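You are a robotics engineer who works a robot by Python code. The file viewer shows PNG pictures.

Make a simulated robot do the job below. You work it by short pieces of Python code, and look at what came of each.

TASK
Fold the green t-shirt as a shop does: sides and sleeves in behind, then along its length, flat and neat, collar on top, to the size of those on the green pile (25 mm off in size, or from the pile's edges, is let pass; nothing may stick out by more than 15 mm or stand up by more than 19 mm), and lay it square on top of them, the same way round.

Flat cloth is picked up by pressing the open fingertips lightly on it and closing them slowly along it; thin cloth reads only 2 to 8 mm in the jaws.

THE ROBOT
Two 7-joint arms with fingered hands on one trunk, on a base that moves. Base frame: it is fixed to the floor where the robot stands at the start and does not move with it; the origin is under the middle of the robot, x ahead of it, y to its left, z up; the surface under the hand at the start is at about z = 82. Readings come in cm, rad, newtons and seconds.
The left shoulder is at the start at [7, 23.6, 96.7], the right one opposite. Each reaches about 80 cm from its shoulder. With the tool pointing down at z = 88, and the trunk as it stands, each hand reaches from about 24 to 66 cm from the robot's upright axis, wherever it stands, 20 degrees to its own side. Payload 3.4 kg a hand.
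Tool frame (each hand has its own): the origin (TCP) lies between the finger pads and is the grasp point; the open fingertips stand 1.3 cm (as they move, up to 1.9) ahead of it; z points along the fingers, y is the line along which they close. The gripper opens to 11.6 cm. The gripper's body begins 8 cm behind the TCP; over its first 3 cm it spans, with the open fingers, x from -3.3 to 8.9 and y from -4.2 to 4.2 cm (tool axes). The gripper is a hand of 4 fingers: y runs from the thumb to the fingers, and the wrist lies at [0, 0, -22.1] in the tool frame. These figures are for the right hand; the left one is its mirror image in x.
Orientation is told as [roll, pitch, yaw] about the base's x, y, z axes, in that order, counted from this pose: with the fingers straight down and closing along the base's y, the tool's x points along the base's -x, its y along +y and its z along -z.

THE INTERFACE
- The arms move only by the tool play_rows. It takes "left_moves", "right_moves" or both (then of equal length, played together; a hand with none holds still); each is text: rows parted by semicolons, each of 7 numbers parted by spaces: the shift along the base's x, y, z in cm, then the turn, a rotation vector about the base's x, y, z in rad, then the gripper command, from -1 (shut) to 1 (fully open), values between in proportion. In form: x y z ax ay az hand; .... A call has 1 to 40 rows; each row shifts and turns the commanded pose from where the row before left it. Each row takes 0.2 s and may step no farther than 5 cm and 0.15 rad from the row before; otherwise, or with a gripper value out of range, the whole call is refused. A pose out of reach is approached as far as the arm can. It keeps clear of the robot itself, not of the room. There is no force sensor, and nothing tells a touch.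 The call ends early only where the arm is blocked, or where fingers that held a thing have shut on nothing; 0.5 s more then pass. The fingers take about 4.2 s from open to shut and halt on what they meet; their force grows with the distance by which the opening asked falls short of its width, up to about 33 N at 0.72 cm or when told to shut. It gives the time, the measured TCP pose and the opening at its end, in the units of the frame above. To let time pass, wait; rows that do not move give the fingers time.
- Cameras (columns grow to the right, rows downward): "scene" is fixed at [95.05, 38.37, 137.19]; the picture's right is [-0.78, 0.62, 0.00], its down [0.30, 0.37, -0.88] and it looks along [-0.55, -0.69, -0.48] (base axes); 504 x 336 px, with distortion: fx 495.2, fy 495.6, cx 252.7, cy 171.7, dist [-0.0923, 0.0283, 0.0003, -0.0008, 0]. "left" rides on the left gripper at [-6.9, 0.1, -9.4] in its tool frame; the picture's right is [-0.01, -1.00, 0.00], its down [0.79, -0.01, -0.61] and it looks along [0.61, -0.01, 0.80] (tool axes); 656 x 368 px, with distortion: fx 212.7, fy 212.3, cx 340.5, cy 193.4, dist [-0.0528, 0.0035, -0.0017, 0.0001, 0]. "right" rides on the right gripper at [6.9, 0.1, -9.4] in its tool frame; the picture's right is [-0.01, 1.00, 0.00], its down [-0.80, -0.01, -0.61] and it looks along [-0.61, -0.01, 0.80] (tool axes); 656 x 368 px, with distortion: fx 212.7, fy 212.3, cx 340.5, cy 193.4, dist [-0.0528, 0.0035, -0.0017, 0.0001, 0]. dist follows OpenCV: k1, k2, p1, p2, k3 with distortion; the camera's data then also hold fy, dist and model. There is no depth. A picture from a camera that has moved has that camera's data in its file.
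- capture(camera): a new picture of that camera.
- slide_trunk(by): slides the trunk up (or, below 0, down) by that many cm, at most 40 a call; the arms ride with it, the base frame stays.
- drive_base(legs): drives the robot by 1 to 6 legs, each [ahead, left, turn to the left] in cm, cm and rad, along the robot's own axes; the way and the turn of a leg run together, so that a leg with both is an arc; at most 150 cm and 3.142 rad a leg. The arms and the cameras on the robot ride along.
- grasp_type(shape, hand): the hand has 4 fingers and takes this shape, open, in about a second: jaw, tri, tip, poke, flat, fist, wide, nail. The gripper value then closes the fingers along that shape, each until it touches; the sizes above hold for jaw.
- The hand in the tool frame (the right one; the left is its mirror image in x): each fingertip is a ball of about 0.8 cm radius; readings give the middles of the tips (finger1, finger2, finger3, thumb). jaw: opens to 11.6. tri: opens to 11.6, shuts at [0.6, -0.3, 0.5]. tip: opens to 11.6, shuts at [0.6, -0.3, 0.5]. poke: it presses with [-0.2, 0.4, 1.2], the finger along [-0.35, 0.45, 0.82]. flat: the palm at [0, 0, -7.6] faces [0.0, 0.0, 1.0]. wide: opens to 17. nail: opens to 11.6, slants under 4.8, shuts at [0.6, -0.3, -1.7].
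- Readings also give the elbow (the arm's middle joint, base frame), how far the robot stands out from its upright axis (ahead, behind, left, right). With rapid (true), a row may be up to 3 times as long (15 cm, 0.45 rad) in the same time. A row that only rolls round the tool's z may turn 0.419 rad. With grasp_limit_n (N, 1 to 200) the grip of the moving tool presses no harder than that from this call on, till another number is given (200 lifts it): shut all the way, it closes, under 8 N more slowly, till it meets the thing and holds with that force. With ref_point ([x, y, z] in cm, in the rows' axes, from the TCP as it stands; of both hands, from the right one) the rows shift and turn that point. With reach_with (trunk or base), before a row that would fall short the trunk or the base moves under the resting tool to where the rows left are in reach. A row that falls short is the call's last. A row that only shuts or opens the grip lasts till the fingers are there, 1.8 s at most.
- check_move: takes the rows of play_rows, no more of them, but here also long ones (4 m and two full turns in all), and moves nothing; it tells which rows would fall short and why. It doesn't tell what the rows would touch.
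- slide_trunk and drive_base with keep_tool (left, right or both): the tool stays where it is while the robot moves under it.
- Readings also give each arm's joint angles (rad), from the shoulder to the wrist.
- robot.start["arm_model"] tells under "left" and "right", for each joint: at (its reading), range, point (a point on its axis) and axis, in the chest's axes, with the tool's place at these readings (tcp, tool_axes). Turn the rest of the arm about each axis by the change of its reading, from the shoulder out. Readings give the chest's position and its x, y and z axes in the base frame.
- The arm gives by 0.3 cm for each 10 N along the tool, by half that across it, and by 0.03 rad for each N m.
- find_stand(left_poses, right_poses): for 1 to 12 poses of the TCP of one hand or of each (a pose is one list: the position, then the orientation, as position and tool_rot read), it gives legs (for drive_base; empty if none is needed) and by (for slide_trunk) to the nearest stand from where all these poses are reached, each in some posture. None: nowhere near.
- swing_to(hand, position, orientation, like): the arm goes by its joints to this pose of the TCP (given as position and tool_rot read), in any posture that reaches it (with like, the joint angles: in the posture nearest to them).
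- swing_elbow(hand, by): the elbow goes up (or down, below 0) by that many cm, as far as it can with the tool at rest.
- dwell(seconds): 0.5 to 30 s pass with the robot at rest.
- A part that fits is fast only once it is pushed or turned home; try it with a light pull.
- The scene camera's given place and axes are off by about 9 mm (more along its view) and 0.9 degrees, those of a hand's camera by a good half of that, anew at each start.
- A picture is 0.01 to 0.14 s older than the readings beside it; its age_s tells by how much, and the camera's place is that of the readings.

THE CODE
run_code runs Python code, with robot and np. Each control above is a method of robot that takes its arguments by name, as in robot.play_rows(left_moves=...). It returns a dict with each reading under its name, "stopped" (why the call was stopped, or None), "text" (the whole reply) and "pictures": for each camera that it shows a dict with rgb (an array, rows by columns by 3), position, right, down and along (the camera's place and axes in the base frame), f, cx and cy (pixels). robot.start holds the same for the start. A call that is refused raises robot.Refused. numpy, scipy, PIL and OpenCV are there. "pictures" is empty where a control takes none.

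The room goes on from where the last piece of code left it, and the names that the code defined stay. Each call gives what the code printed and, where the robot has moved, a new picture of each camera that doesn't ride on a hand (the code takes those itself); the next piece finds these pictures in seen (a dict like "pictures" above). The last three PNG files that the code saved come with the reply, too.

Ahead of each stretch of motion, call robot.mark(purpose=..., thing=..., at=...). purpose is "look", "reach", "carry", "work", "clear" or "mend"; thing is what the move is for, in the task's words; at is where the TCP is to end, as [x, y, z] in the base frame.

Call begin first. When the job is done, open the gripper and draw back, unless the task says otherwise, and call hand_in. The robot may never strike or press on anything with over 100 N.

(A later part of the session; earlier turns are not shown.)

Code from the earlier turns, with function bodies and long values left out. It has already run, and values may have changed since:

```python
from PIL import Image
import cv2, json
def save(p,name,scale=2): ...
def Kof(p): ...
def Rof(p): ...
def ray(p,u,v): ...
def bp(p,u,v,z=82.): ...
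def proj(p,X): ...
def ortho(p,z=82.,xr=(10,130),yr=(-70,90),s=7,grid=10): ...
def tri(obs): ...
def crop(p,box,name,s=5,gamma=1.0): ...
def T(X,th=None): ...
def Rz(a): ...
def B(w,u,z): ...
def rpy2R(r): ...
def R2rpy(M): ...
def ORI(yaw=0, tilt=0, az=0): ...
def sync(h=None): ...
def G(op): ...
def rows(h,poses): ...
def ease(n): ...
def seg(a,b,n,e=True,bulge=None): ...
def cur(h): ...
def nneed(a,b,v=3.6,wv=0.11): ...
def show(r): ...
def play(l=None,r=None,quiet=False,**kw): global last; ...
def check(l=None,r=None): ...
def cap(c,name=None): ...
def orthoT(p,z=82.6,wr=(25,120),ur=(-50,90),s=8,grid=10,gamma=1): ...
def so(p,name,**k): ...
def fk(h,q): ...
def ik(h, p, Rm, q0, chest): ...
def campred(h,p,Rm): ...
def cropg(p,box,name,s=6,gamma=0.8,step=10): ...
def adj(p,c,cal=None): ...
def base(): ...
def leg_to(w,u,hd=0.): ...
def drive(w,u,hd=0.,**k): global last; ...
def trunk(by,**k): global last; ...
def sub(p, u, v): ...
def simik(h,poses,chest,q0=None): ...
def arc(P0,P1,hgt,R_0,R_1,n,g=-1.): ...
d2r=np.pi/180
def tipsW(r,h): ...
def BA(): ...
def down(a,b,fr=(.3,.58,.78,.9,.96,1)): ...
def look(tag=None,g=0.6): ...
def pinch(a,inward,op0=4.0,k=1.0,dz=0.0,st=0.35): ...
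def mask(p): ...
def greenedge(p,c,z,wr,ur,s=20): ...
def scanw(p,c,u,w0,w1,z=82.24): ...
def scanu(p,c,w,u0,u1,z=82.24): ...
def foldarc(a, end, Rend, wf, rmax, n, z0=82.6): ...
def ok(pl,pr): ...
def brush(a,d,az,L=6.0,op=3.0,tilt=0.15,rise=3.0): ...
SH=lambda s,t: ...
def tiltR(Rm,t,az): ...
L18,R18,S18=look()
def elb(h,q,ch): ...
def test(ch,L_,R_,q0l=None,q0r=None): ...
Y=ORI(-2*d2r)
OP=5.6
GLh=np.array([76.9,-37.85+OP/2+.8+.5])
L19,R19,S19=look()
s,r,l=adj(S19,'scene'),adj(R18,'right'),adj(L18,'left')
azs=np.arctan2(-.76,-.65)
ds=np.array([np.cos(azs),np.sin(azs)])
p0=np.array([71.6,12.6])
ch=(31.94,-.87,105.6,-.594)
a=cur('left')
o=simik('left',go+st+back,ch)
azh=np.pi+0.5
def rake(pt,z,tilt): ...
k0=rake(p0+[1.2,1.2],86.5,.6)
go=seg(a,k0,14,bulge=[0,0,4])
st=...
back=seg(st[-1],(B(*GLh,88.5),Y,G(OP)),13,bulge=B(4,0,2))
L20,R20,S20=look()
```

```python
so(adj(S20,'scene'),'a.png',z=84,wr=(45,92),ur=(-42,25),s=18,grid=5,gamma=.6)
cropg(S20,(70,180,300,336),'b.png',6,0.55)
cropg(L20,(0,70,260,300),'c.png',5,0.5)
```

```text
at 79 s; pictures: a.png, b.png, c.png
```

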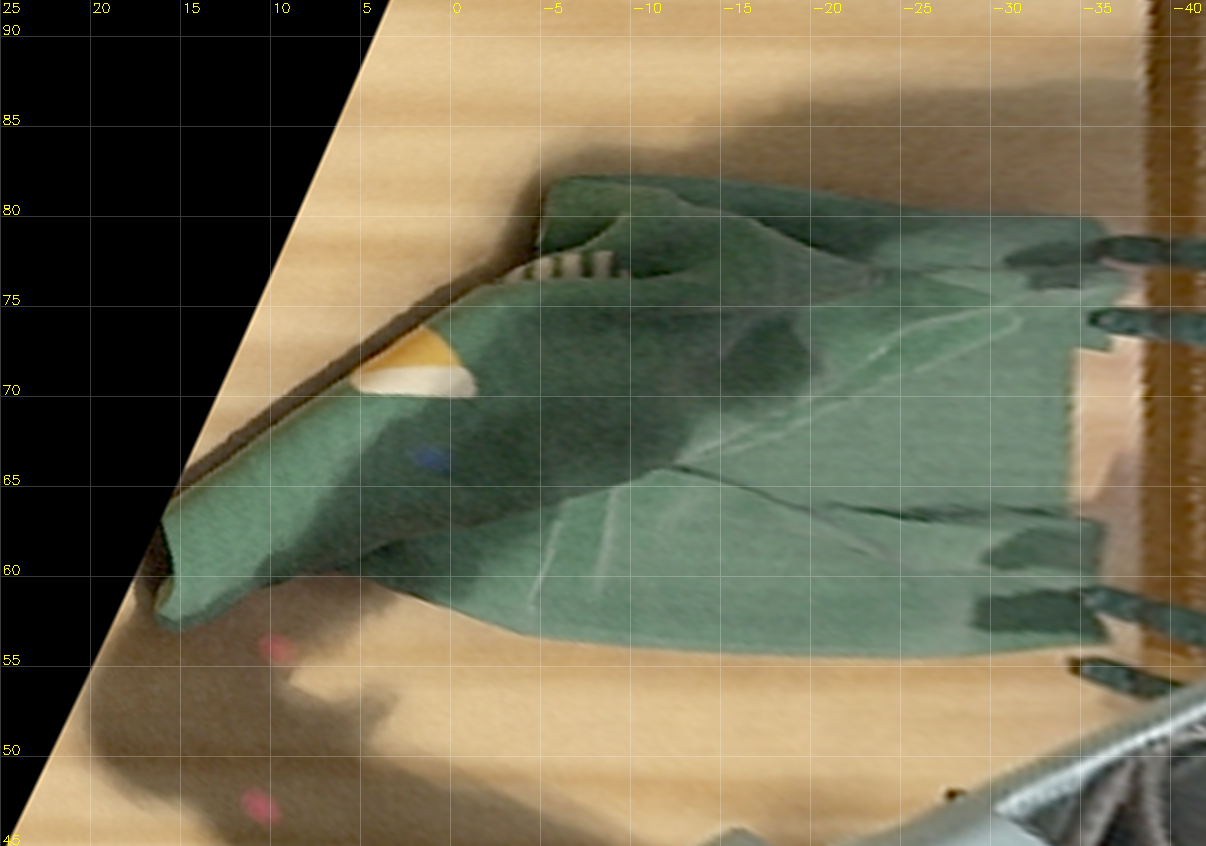

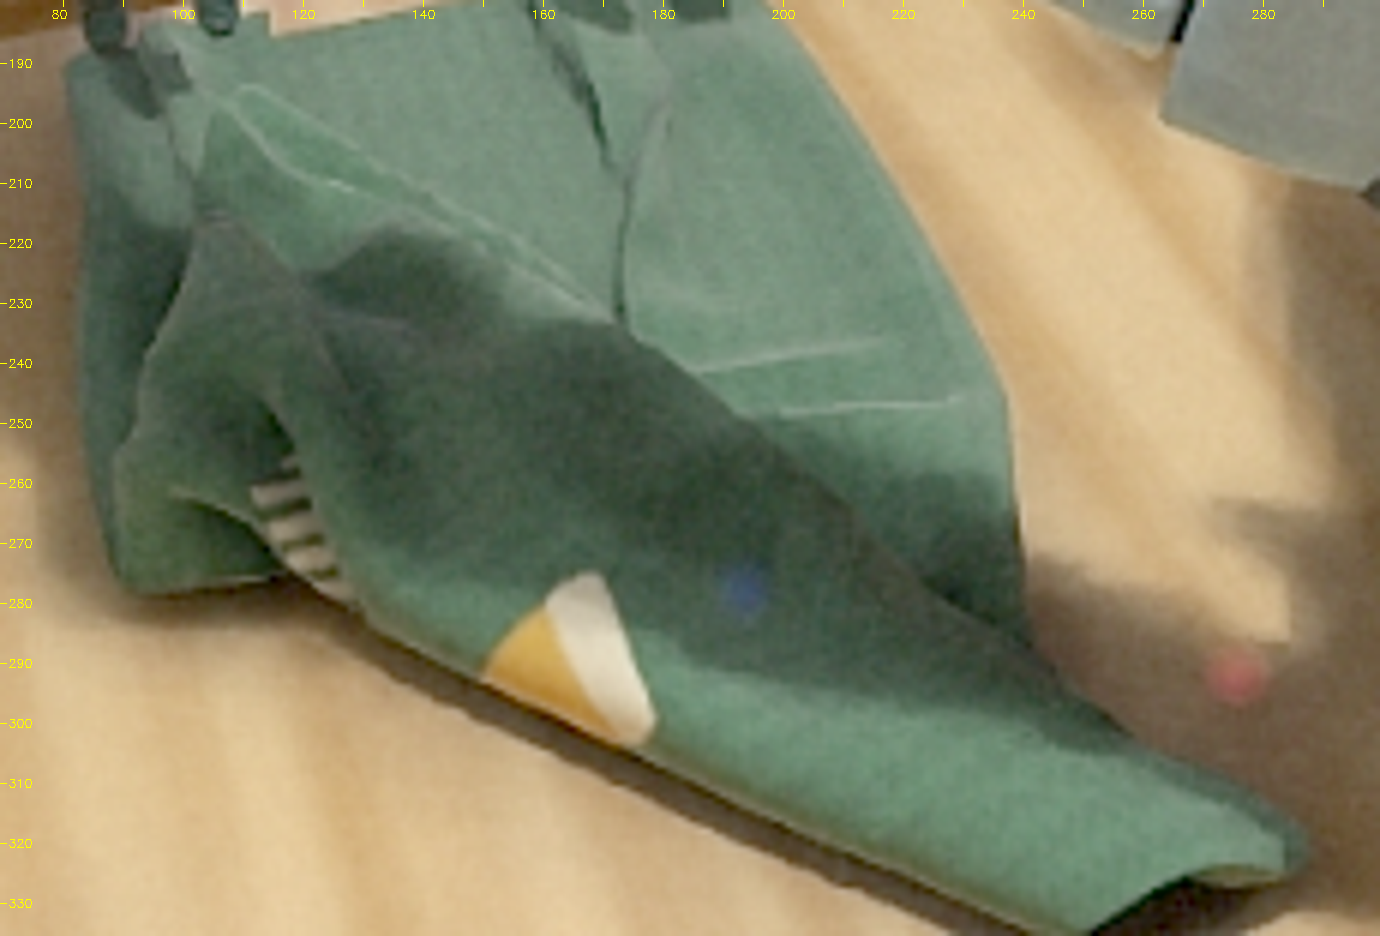

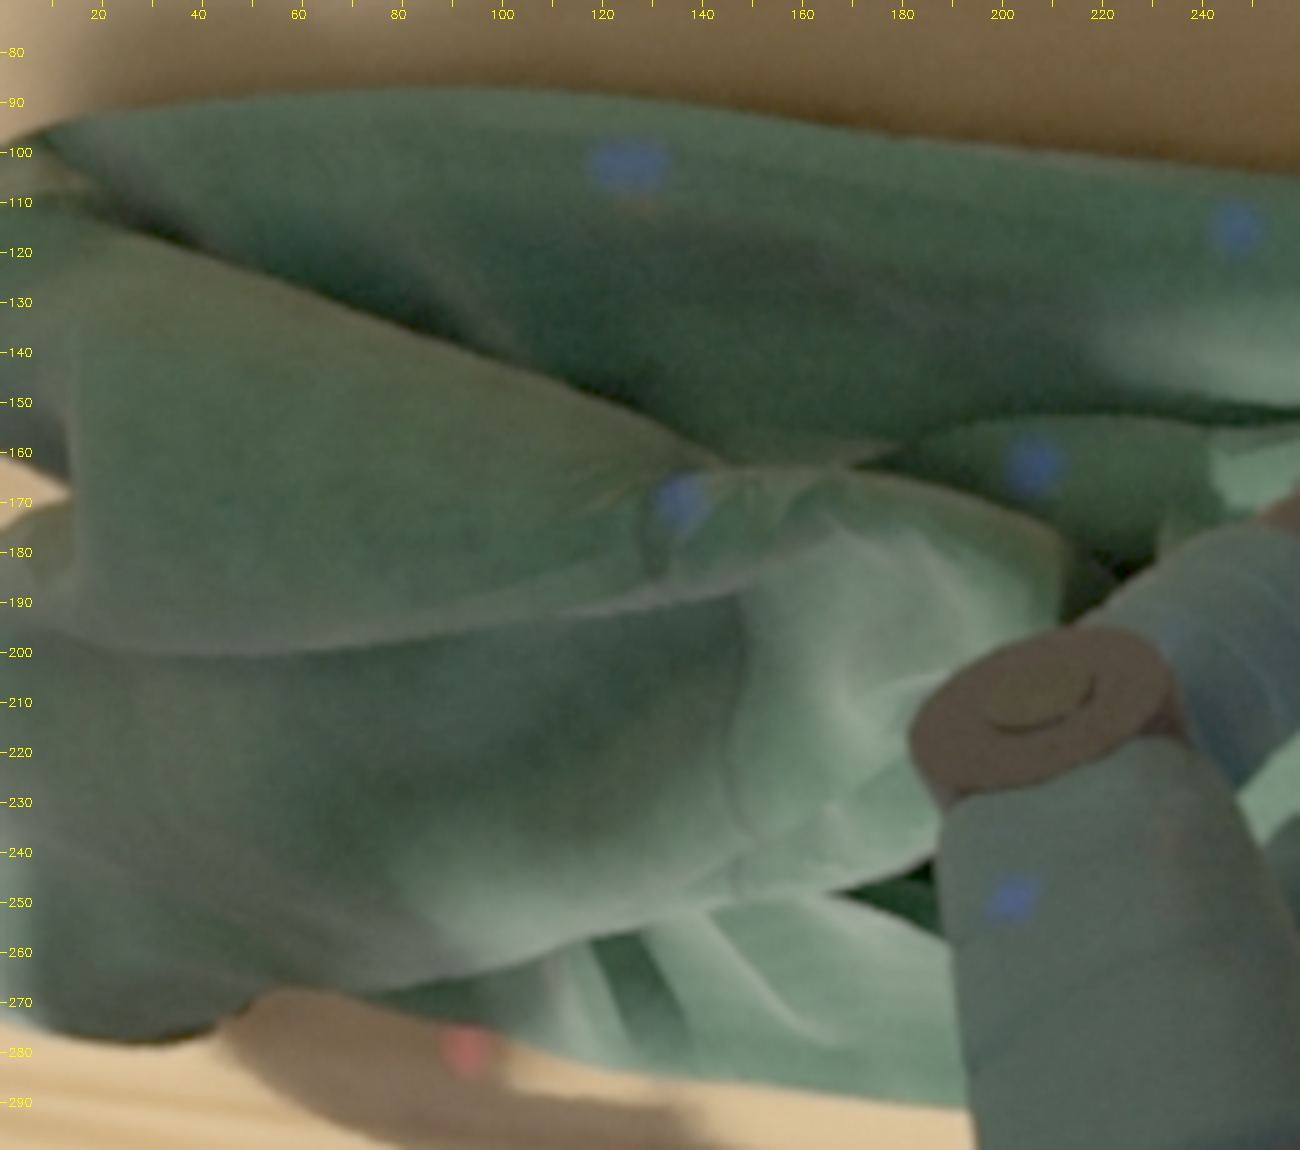

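```python
gl=(B(78,-1,104),tiltR(ORI(-2*d2r),.12,0),G(5.6)); gr=(B(58,-25,97),ORI(50*d2r),G(5.6))
a,b=cur('left'),cur('right'); n=max(nneed(a,gl),nneed(b,gr))
pl,pr=seg(a,gl,n,bulge=[0,0,4]),seg(b,gr,n,bulge=[0,0,1.5]); ok(pl,pr)
robot.mark(purpose='mend',thing='see how the dragged green t-shirt lies',at=gl[0].round(1).tolist())
play(pl,pr); L21,R21,S21=look(g=0.5)
```

```text
t 82.7 stopped None base [30.7, -8.81, -0.846] chest z 105.62
  left T [ 77.95  -1.09 104.05] cmd [ 78.  -1. 104.] rot [0.004, -0.115, -0.29] open 5.63 q [2.513, 1.073, -1.936, 2.033, -1.091, 1.801, -0.091] elb [ 72.  28. 118.]
  right T [ 57.86 -25.03  96.97] cmd [ 58. -25.  97.] rot [-0.002, 0.002, 0.618] open 5.58 q [2.239, 0.534, -1.777, 2.023, -0.995, 1.471, 1.506] elb [ 35. -45. 121.]
at 83 s; pictures: scene, left.png, right.png, scene.png
```

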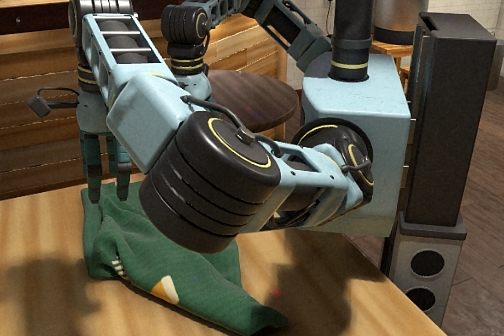

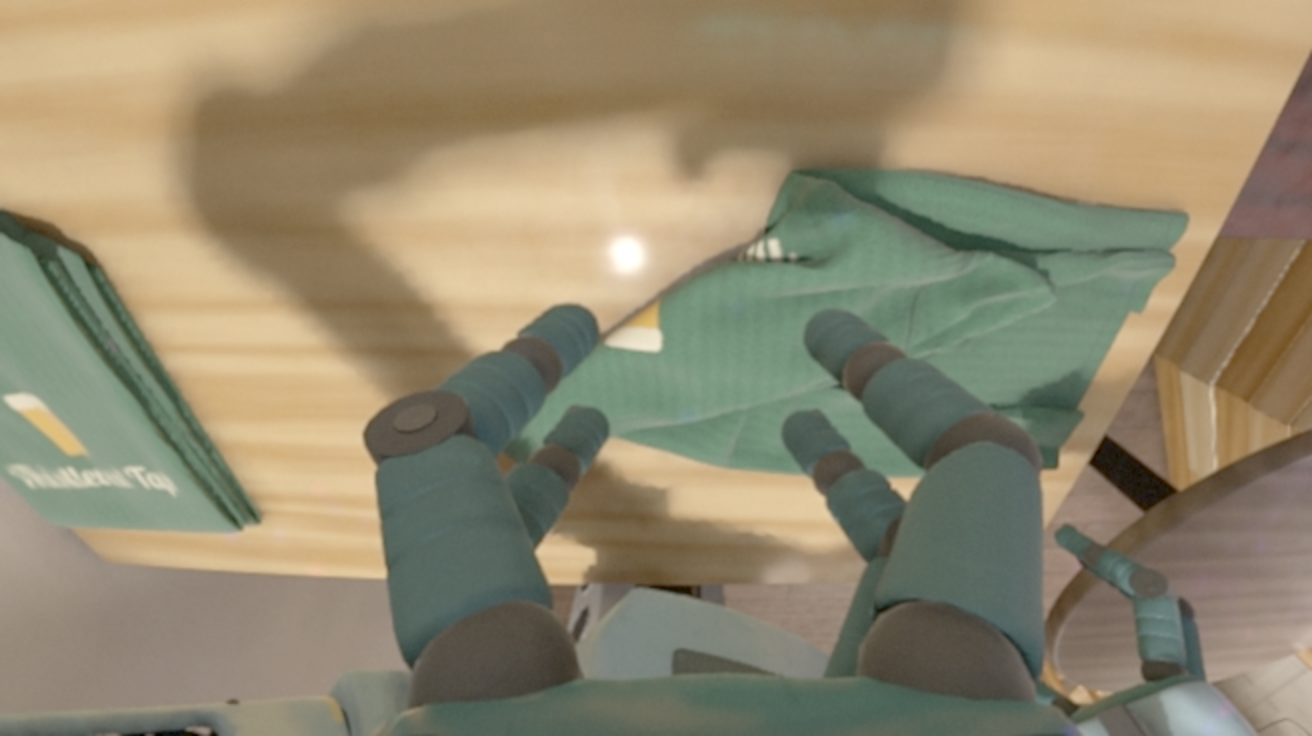

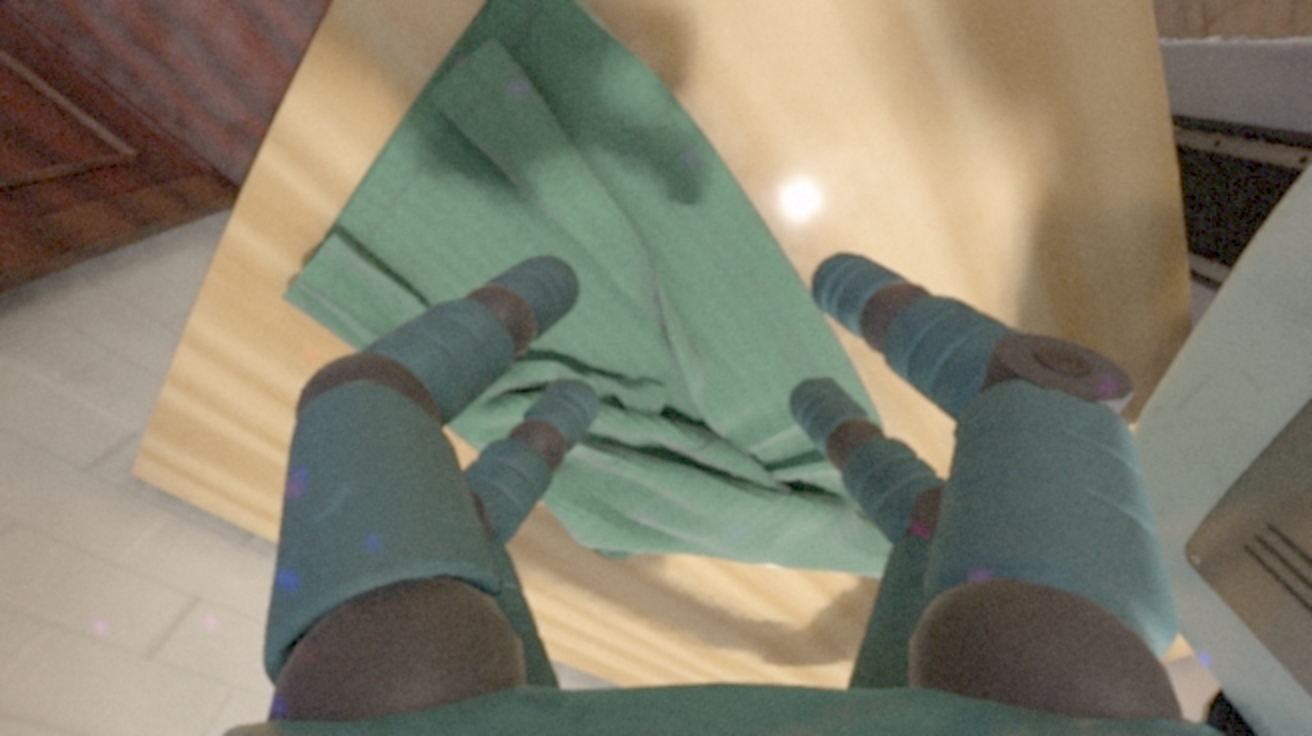

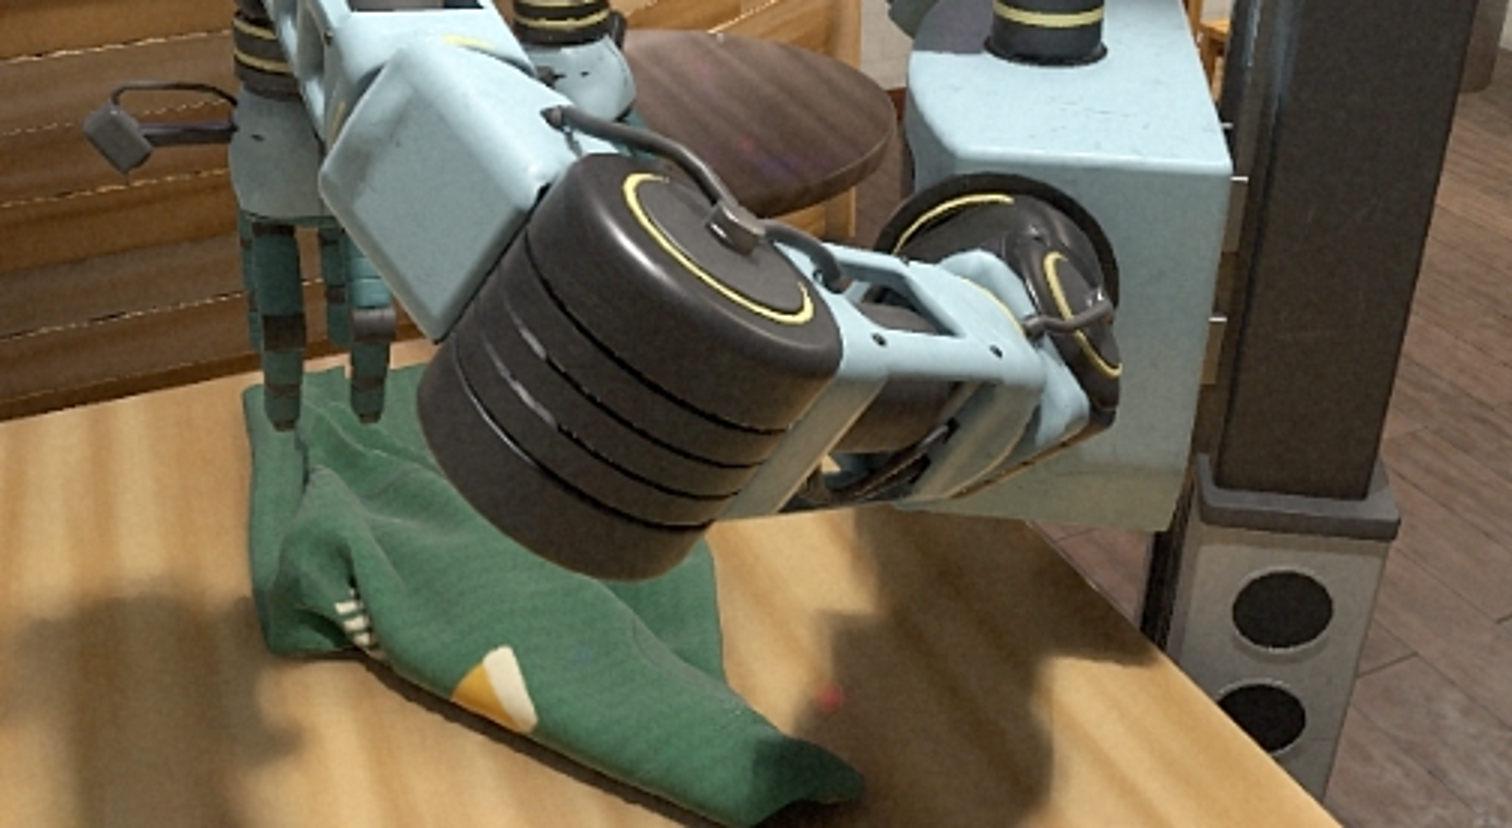

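```python
def avg(c,n=6):
    ps=[cap(c) for _ in range(n)]; q=dict(ps[0]); q['rgb']=np.median([p['rgb'] for p in ps],0).astype('u1'); return q
def enh(im,clip=4):
    lab=cv2.cvtColor(im,cv2.COLOR_RGB2LAB); lab[...,0]=cv2.createCLAHE(clip,(4,4)).apply(lab[...,0]); return cv2.cvtColor(lab,cv2.COLOR_LAB2RGB)
def cropE(p,box,name,s=5):
    q=dict(p); a=p['rgb'].copy(); a[box[1]:box[3],box[0]:box[2]]=enh(np.ascontiguousarray(a[box[1]:box[3],box[0]:box[2]])); q['rgb']=a; cropg(q,box,name,s,0.9)
L21=avg('left'); R21=avg('right')
cropE(L21,(240,70,600,260),'a.png',4); cropE(R21,(210,150,470,300),'b.png',5)
Image.fromarray(enh(orthoT(adj(L21,'left'),z=84.5,wr=(48,90),ur=(-40,25),s=20,grid=5,gamma=.7),3)).save('c.png')
```

```text
at 83 s; pictures: a.png, b.png, c.png
```

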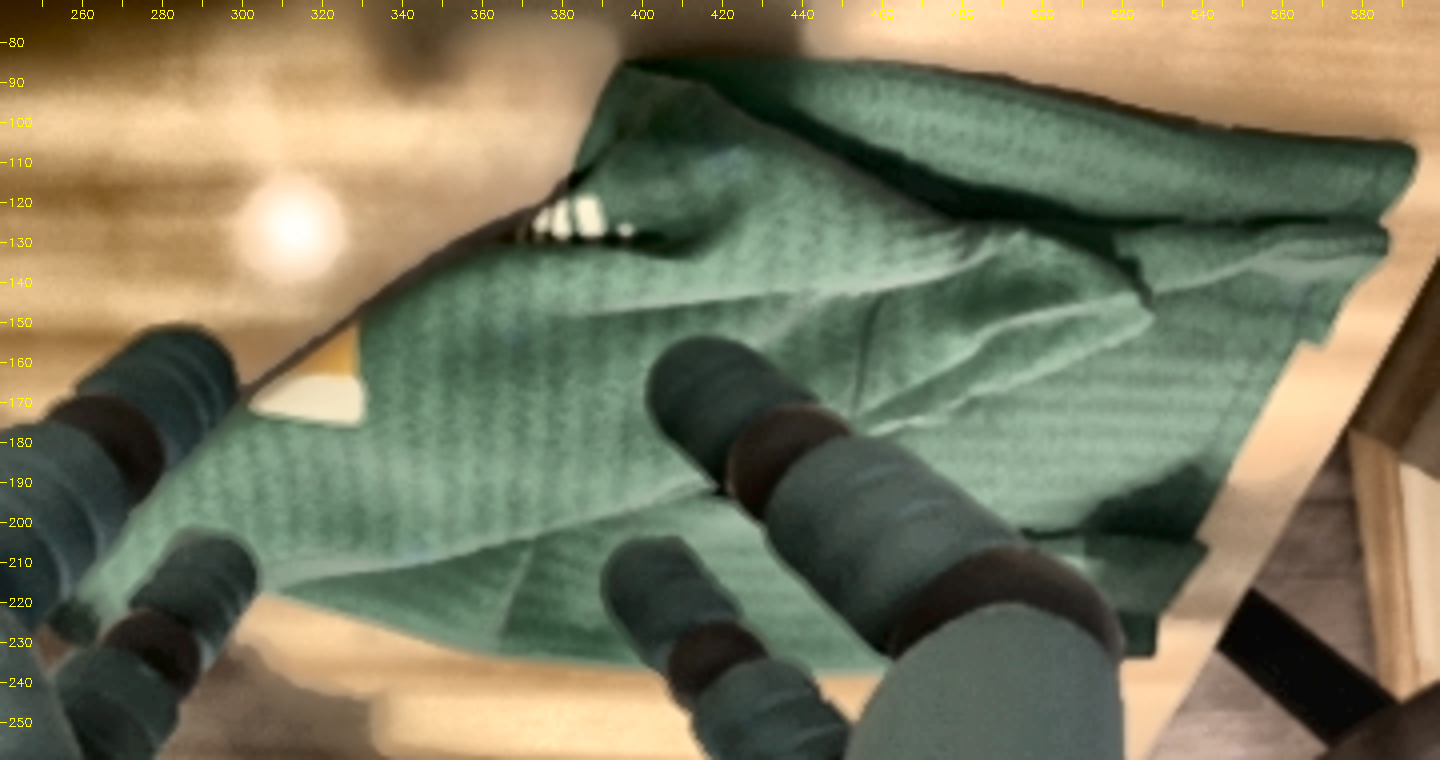

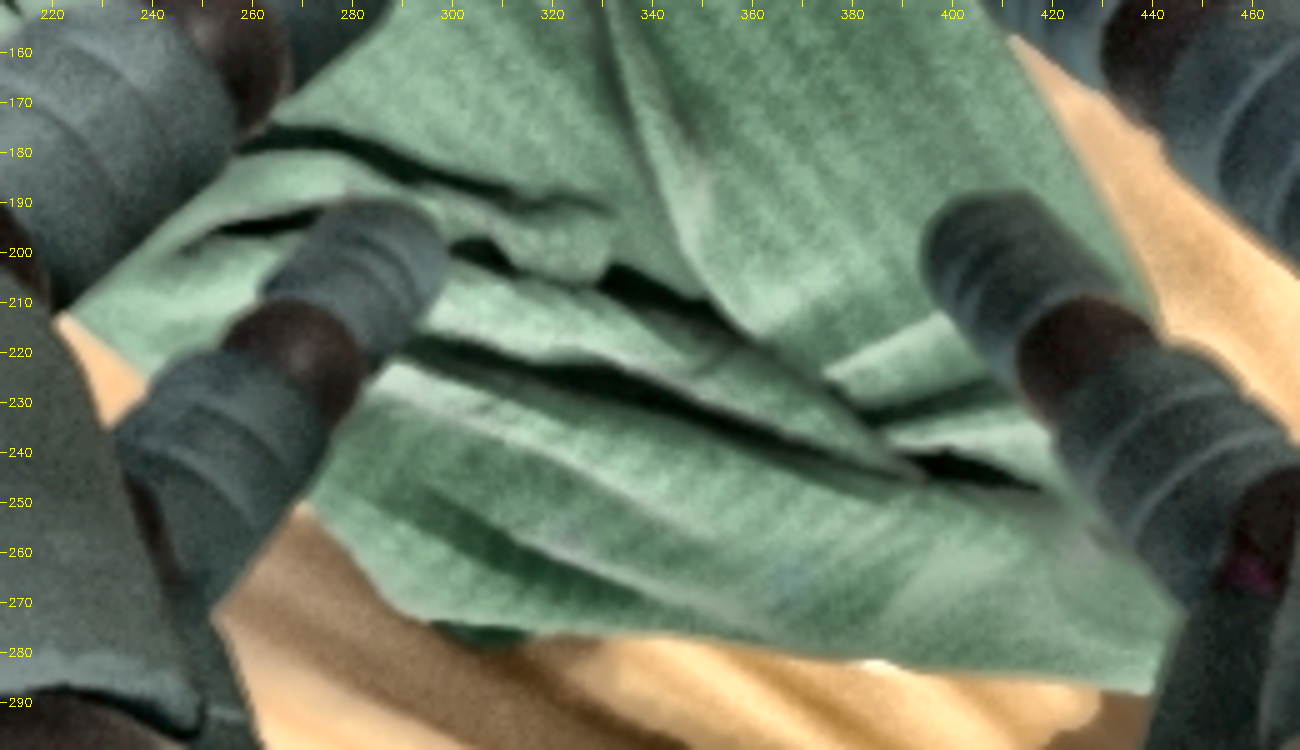

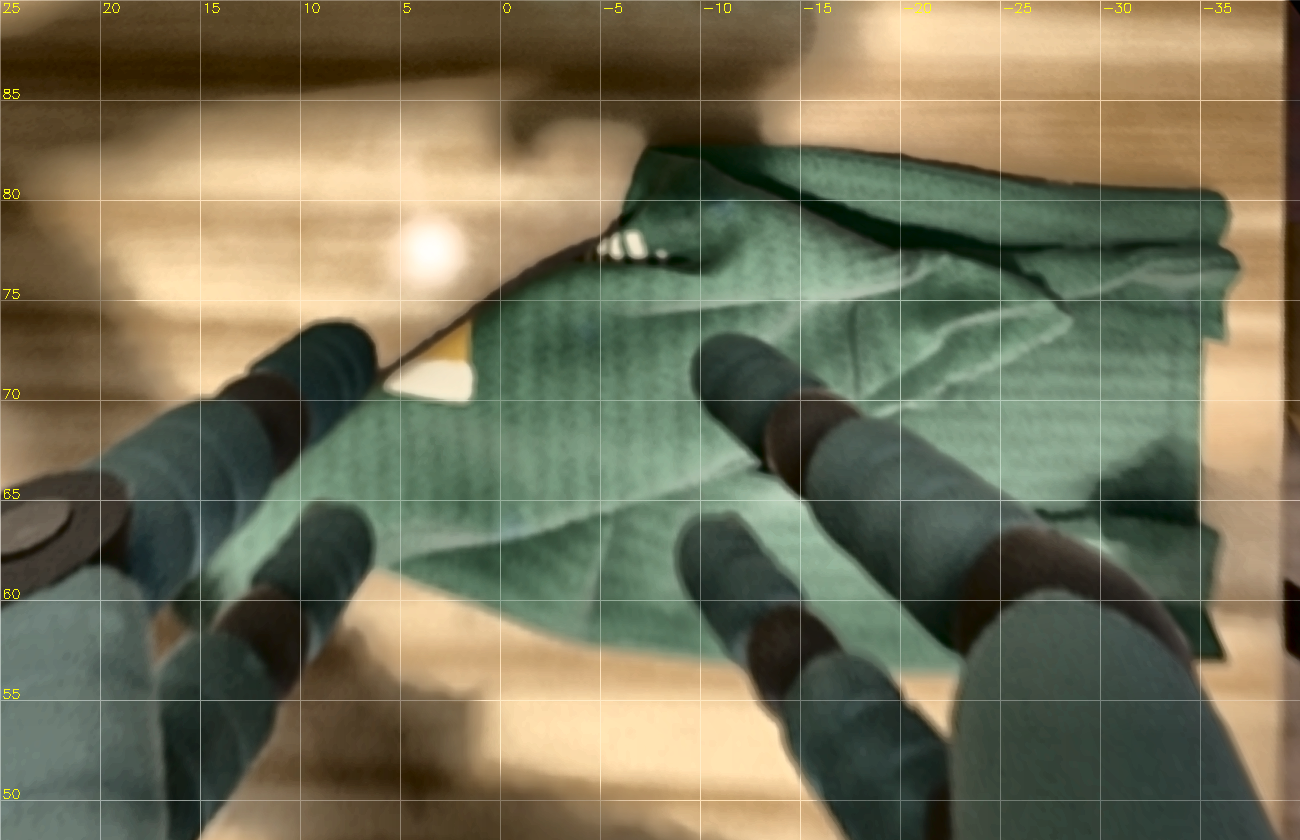

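```python
s,l0,l1,r1=adj(S20,'scene'),adj(L20,'left'),adj(L21,'left'),adj(R21,'right')
for nm,ob in dict(end=[(s,110,194),(l1,528,150)],seamtop=[(l1,458,143),(l0,146,192)],seamlow=[(l1,453,174),(l0,148,240)],kink=[(l1,490,128),(s,105,215)],foam=[(l1,330,175),(s,168,275)],foam2=[(l1,302,171),(s,178,300)],nearsh=[(l1,252,222),(s,287,321)],farfold=[(l1,395,85),(s,90,276)]).items():
    X,e=tri(ob); print(nm,T(X).round(1),e)
# plane-sweep over the two close left views and the right view
def sweep(ps,wr,ur,s=6,zs=np.arange(82.2,90,0.25)):
    cost=[]
    for z in zs:
        g=[cv2.cvtColor(orthoT(p,z=z,wr=wr,ur=ur,s=s,grid=0),cv2.COLOR_RGB2GRAY).astype('f4') for p in ps]
        g=[np.log(x+5) for x in g]; g=[cv2.GaussianBlur(x,(0,0),1)-cv2.GaussianBlur(x,(0,0),5) for x in g]
        bl=lambda x: cv2.GaussianBlur(x,(0,0),7)
        cost.append(bl(g[0]*g[1])/np.sqrt(bl(g[0]**2)*bl(g[1]**2)+1e-9))
    cost=np.array(cost); return zs[cost.argmax(0)],cost.max(0)
Z,C=sweep([adj(S21,'scene'),l1],(60,85),(-32,8))
for i,w in enumerate(range(82,62,-2)): print(w,' '.join('%4.1f'%(Z[(85-w)*6,(8-u)*6]-82) if C[(85-w)*6,(8-u)*6]>.45 else '   .' for u in range(6,-31,-2)))
print('  ',' '.join('%4d'%u for u in range(6,-31,-2)))
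```

```text
end [ 74.8 -26.4  86.9] [array([-0.1,  0. ]), array([0. , 0.1])]
seamtop [ 75.  -17.2  85.1] [array([0.2, 1. ]), array([-0.7, -1.7])]
seamlow [ 71.1 -16.5  87. ] [array([0.1, 0.2]), array([-0.1, -0.4])]
kink [ 77.1 -20.8  85.8] [array([0. , 2.5]), array([-1.6,  1. ])]
foam [70.8  1.3 86.3] [array([0.1, 0.5]), array([-0.4,  0.3])]
foam2 [70.7  5.8 84.7] [array([0.2, 0.9]), array([-0.8,  0.6])]
nearsh [58.6 16.6 84. ] [array([1.2, 6.8]), array([-6.,  7.])]
farfold [82.3 -7.7 83. ] [array([-0.1,  2.2]), array([-1.6,  0.5])]
82    .    .    .  0.2  0.2  0.2  0.2    .    .    .    .    .    .    .    .    .    .    .  0.2
80    .    .    .  0.2  0.5  0.2  3.2  3.5    .    .    .  1.7    .    .    .    .  0.2    .  0.2
78    .    .    .  0.7  1.0  0.7  3.2  3.5  3.2    .    .    .  3.2    .  1.7  1.2  0.7  0.2  0.2
76    .    .  0.7  0.7  0.7  0.7  1.7  3.2  3.2  2.0  4.5  4.0  3.2  2.7  1.7  1.2  0.7    .  0.2
74    .  1.2  1.0  0.7  0.7  0.7  1.5  0.2  0.2    .    .  3.5  3.2  4.7  1.7  0.5    .    .    .
72    .  1.5  1.2  4.0    .  5.0    .    .    .    .    .    .  5.0  4.5    .    .    .    .    .
70  2.2  2.7  4.0  4.2    .    .    .    .    .    .    .    .  8.0    .    .    .    .    .    .
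68  2.5  2.7  3.2    .    .    .    .    .    .    .    .    .    .    .    .    .    .    .    .
66    .  2.5  2.5  3.7  4.2    .    .    .    .    .    .    .    .    .    .    .    .    .    .
64    .    .  2.5  2.5  1.2  4.0    .    .    .    .    .    .    .    .    .    .    .    .    .
      6    4    2    0   -2   -4   -6   -8  -10  -12  -14  -16  -18  -20  -22  -24  -26  -28  -30
at 83 s; pictures: none, as the robot has not moved
```

```python
a=cur('left'); Rg=ORI(110*d2r); pg=(B(73.6,-22,85.0),Rg,G(9.0)); pa=(B(73.6,-22,93),Rg,G(9.0))
pl=seg(a,pa,nneed(a,pa))+down(pa,pg,(.25,.5,.72,.88,.97,1)); ok(pl,None)
robot.mark(purpose='mend',thing='far sleeve of the green t-shirt',at=pg[0].round(1).tolist())
play(pl); L22,R22,S22=look(g=.5)
```

```text
t 87.9 stopped None base [30.7, -8.81, -0.846] chest z 105.62
  left T [ 73.49 -22.13  85.02] cmd [ 73.6 -22.   85. ] rot [-0.002, -0.002, 1.672] open 9.03 q [2.185, 0.258, -2.253, 1.676, -0.962, 1.098, 2.0] elb [ 73.   6. 120.]
  right T [ 57.82 -25.09  96.97] cmd [ 58. -25.  97.] rot [-0.002, 0.0, 0.618] open 5.58 q [2.255, 0.532, -1.789, 2.025, -0.986, 1.463, 1.503] elb [ 35. -45. 121.]
at 90 s; pictures: scene, left.png, right.png, scene.png
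```

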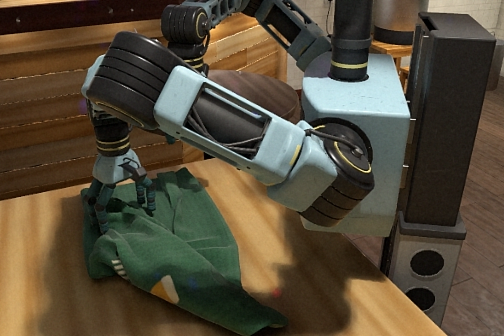

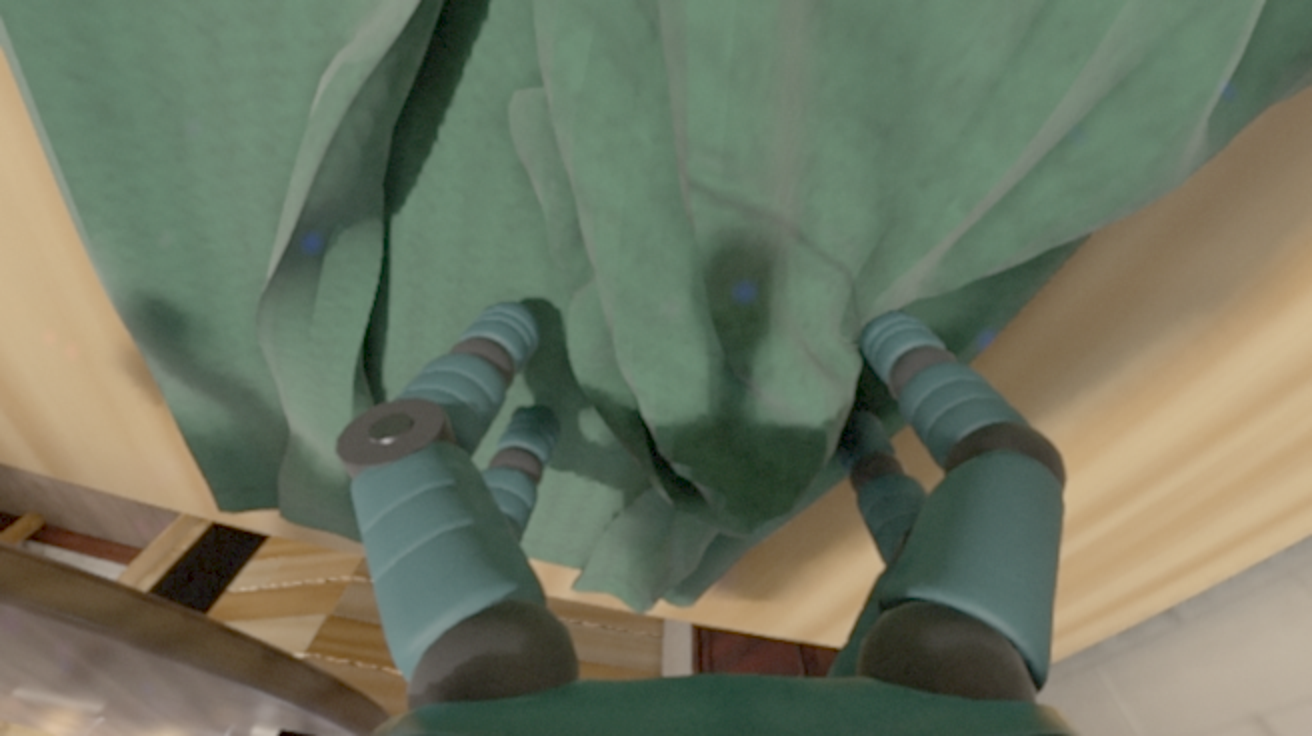

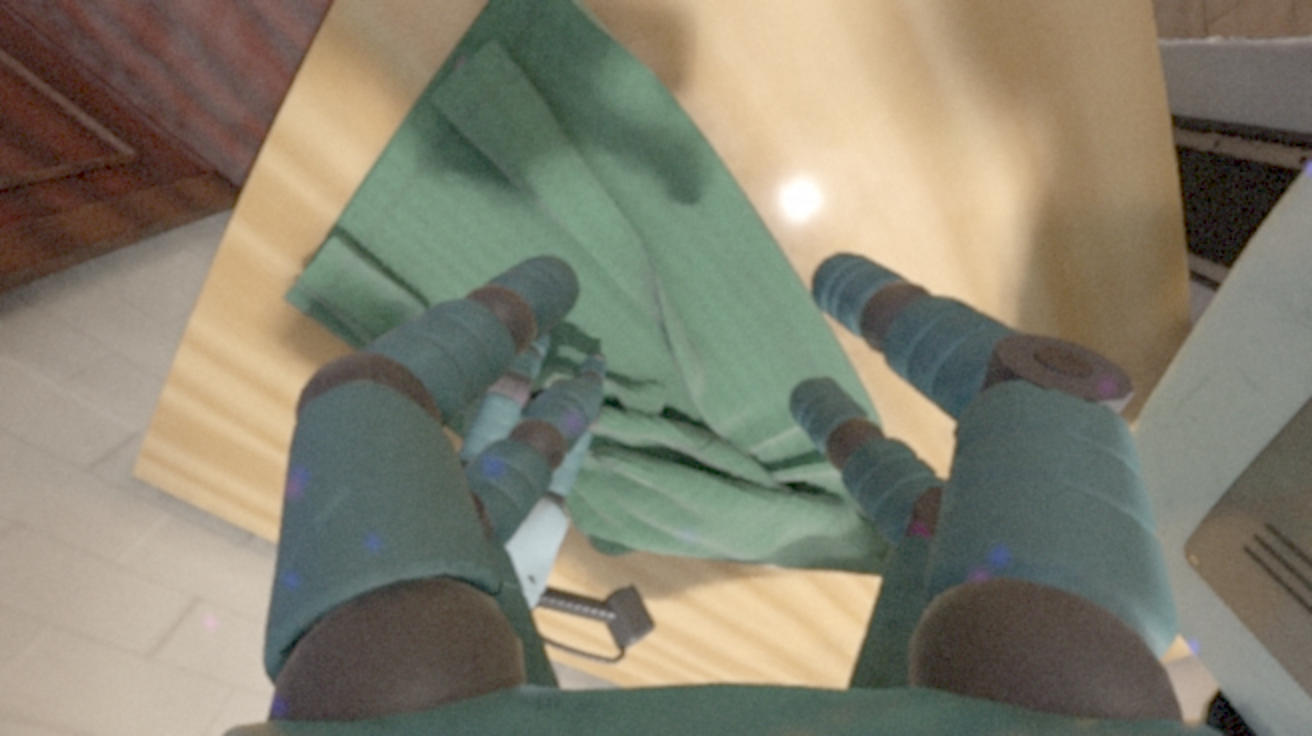

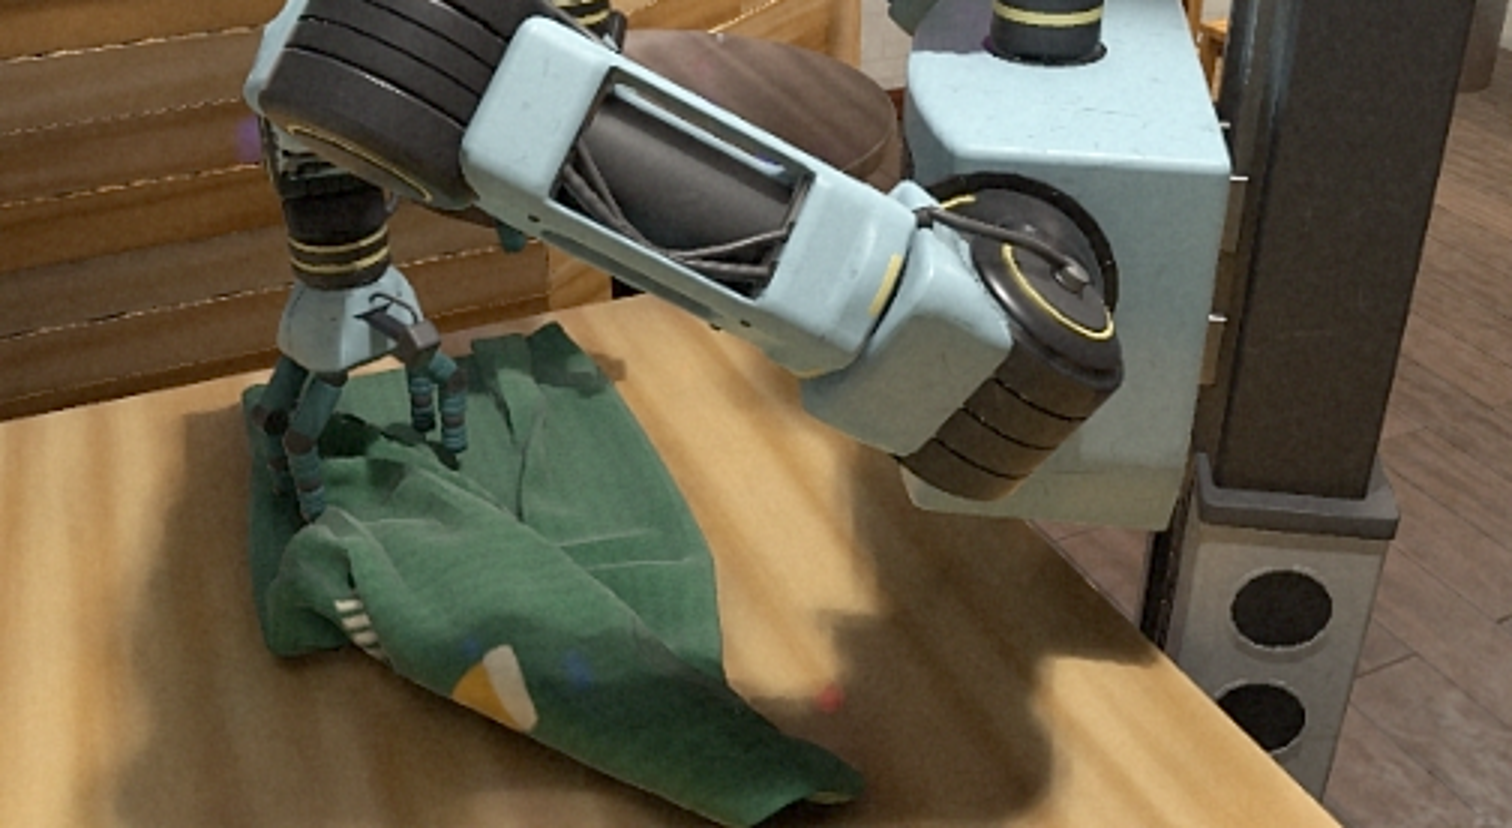

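```python
a=cur('left'); pl=[(a[0]+B(.3,.1,-.1)*min(1,i/5),a[1],G(o)) for i,o in enumerate(np.arange(8.5,1.2,-.5))]
pl+=[(pl[-1][0],a[1],-1.)]*2
b=pl[-1]; up=(B(75.5,-17,97),ORI(95*d2r),-1.)
pl+=seg(b,up,6); ok(pl,None)
robot.mark(purpose='mend',thing='lift the far sleeve of the green t-shirt',at=up[0].round(1).tolist())
play(pl); L23,R23,S23=look(g=.5)
```

```text
t 92.0 stopped stopped in row 1 (left hand): the held thing left the tool; the commanded pose is now the measured one base [30.7, -8.81, -0.846] chest z 105.62
  left T [ 73.48 -22.14  85.02] cmd [ 75.5 -17.   97. ] rot [-0.002, -0.002, 1.672] open 8.28 q [2.185, 0.258, -2.253, 1.676, -0.96, 1.098, 2.0] elb [ 73.   6. 120.]
  right T [ 57.82 -25.09  96.97] cmd [ 58. -25.  97.] rot [-0.002, 0.0, 0.618] open 5.58 q [2.255, 0.532, -1.789, 2.025, -0.986, 1.463, 1.503] elb [ 35. -45. 121.]
time: 92.0
left_position: [65.64, -39.76, 85.02]
left_tool_rot: [-0.002, -0.002, 1.672]
left_opening: 8.28
left_shape: jaw
left_fingertips: [[-1.88, 4.83, 0.48], [1.86, 4.77, 0.48], [1.82, -4.84, 0.51], [-1.84, -5.02, 0.52]]
left_joint angles: [2.185, 0.258, -2.253, 1.676, -0.96, 1.098, 2.0]
left_elbow: [72.1, -12.5, 119.7]
right_position: [49.74, -38.72, 96.97]
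right_tool_rot: [-0.002, 0.0, 0.618]
right_opening: 5.58
right_shape: jaw
right_fingertips: [[1.8, 3.61, 0.6], [-1.98, 3.65, 0.48], [-1.9, -3.55, 0.52], [1.77, -3.59, 0.56]]
right_joint angles: [2.255, 0.532, -1.789, 2.025, -0.986, 1.463, 1.503]
right_elbow: [22.4, -52.2, 120.91]
left joints allow a turn about the tool's z of: [5.061, -1.222]
trunk travel left (down, up): [-56.3, 37.7]
robot x, y, heading: [30.7, -8.81, -0.846]
stands out: [52.0, 26.0, 35.0, 41.0]
chest position: [31.02, -9.15, 105.62]
chest axes: [[0.6639, -0.7478, -0.0028], [0.7478, 0.6639, 0.0002], [0.0017, -0.0022, 1.0]]
stopped in row 1 (left hand): the held thing left the tool; the commanded pose is now the measured one
at 94 s; pictures: scene, left.png, right.png, scene.png
```

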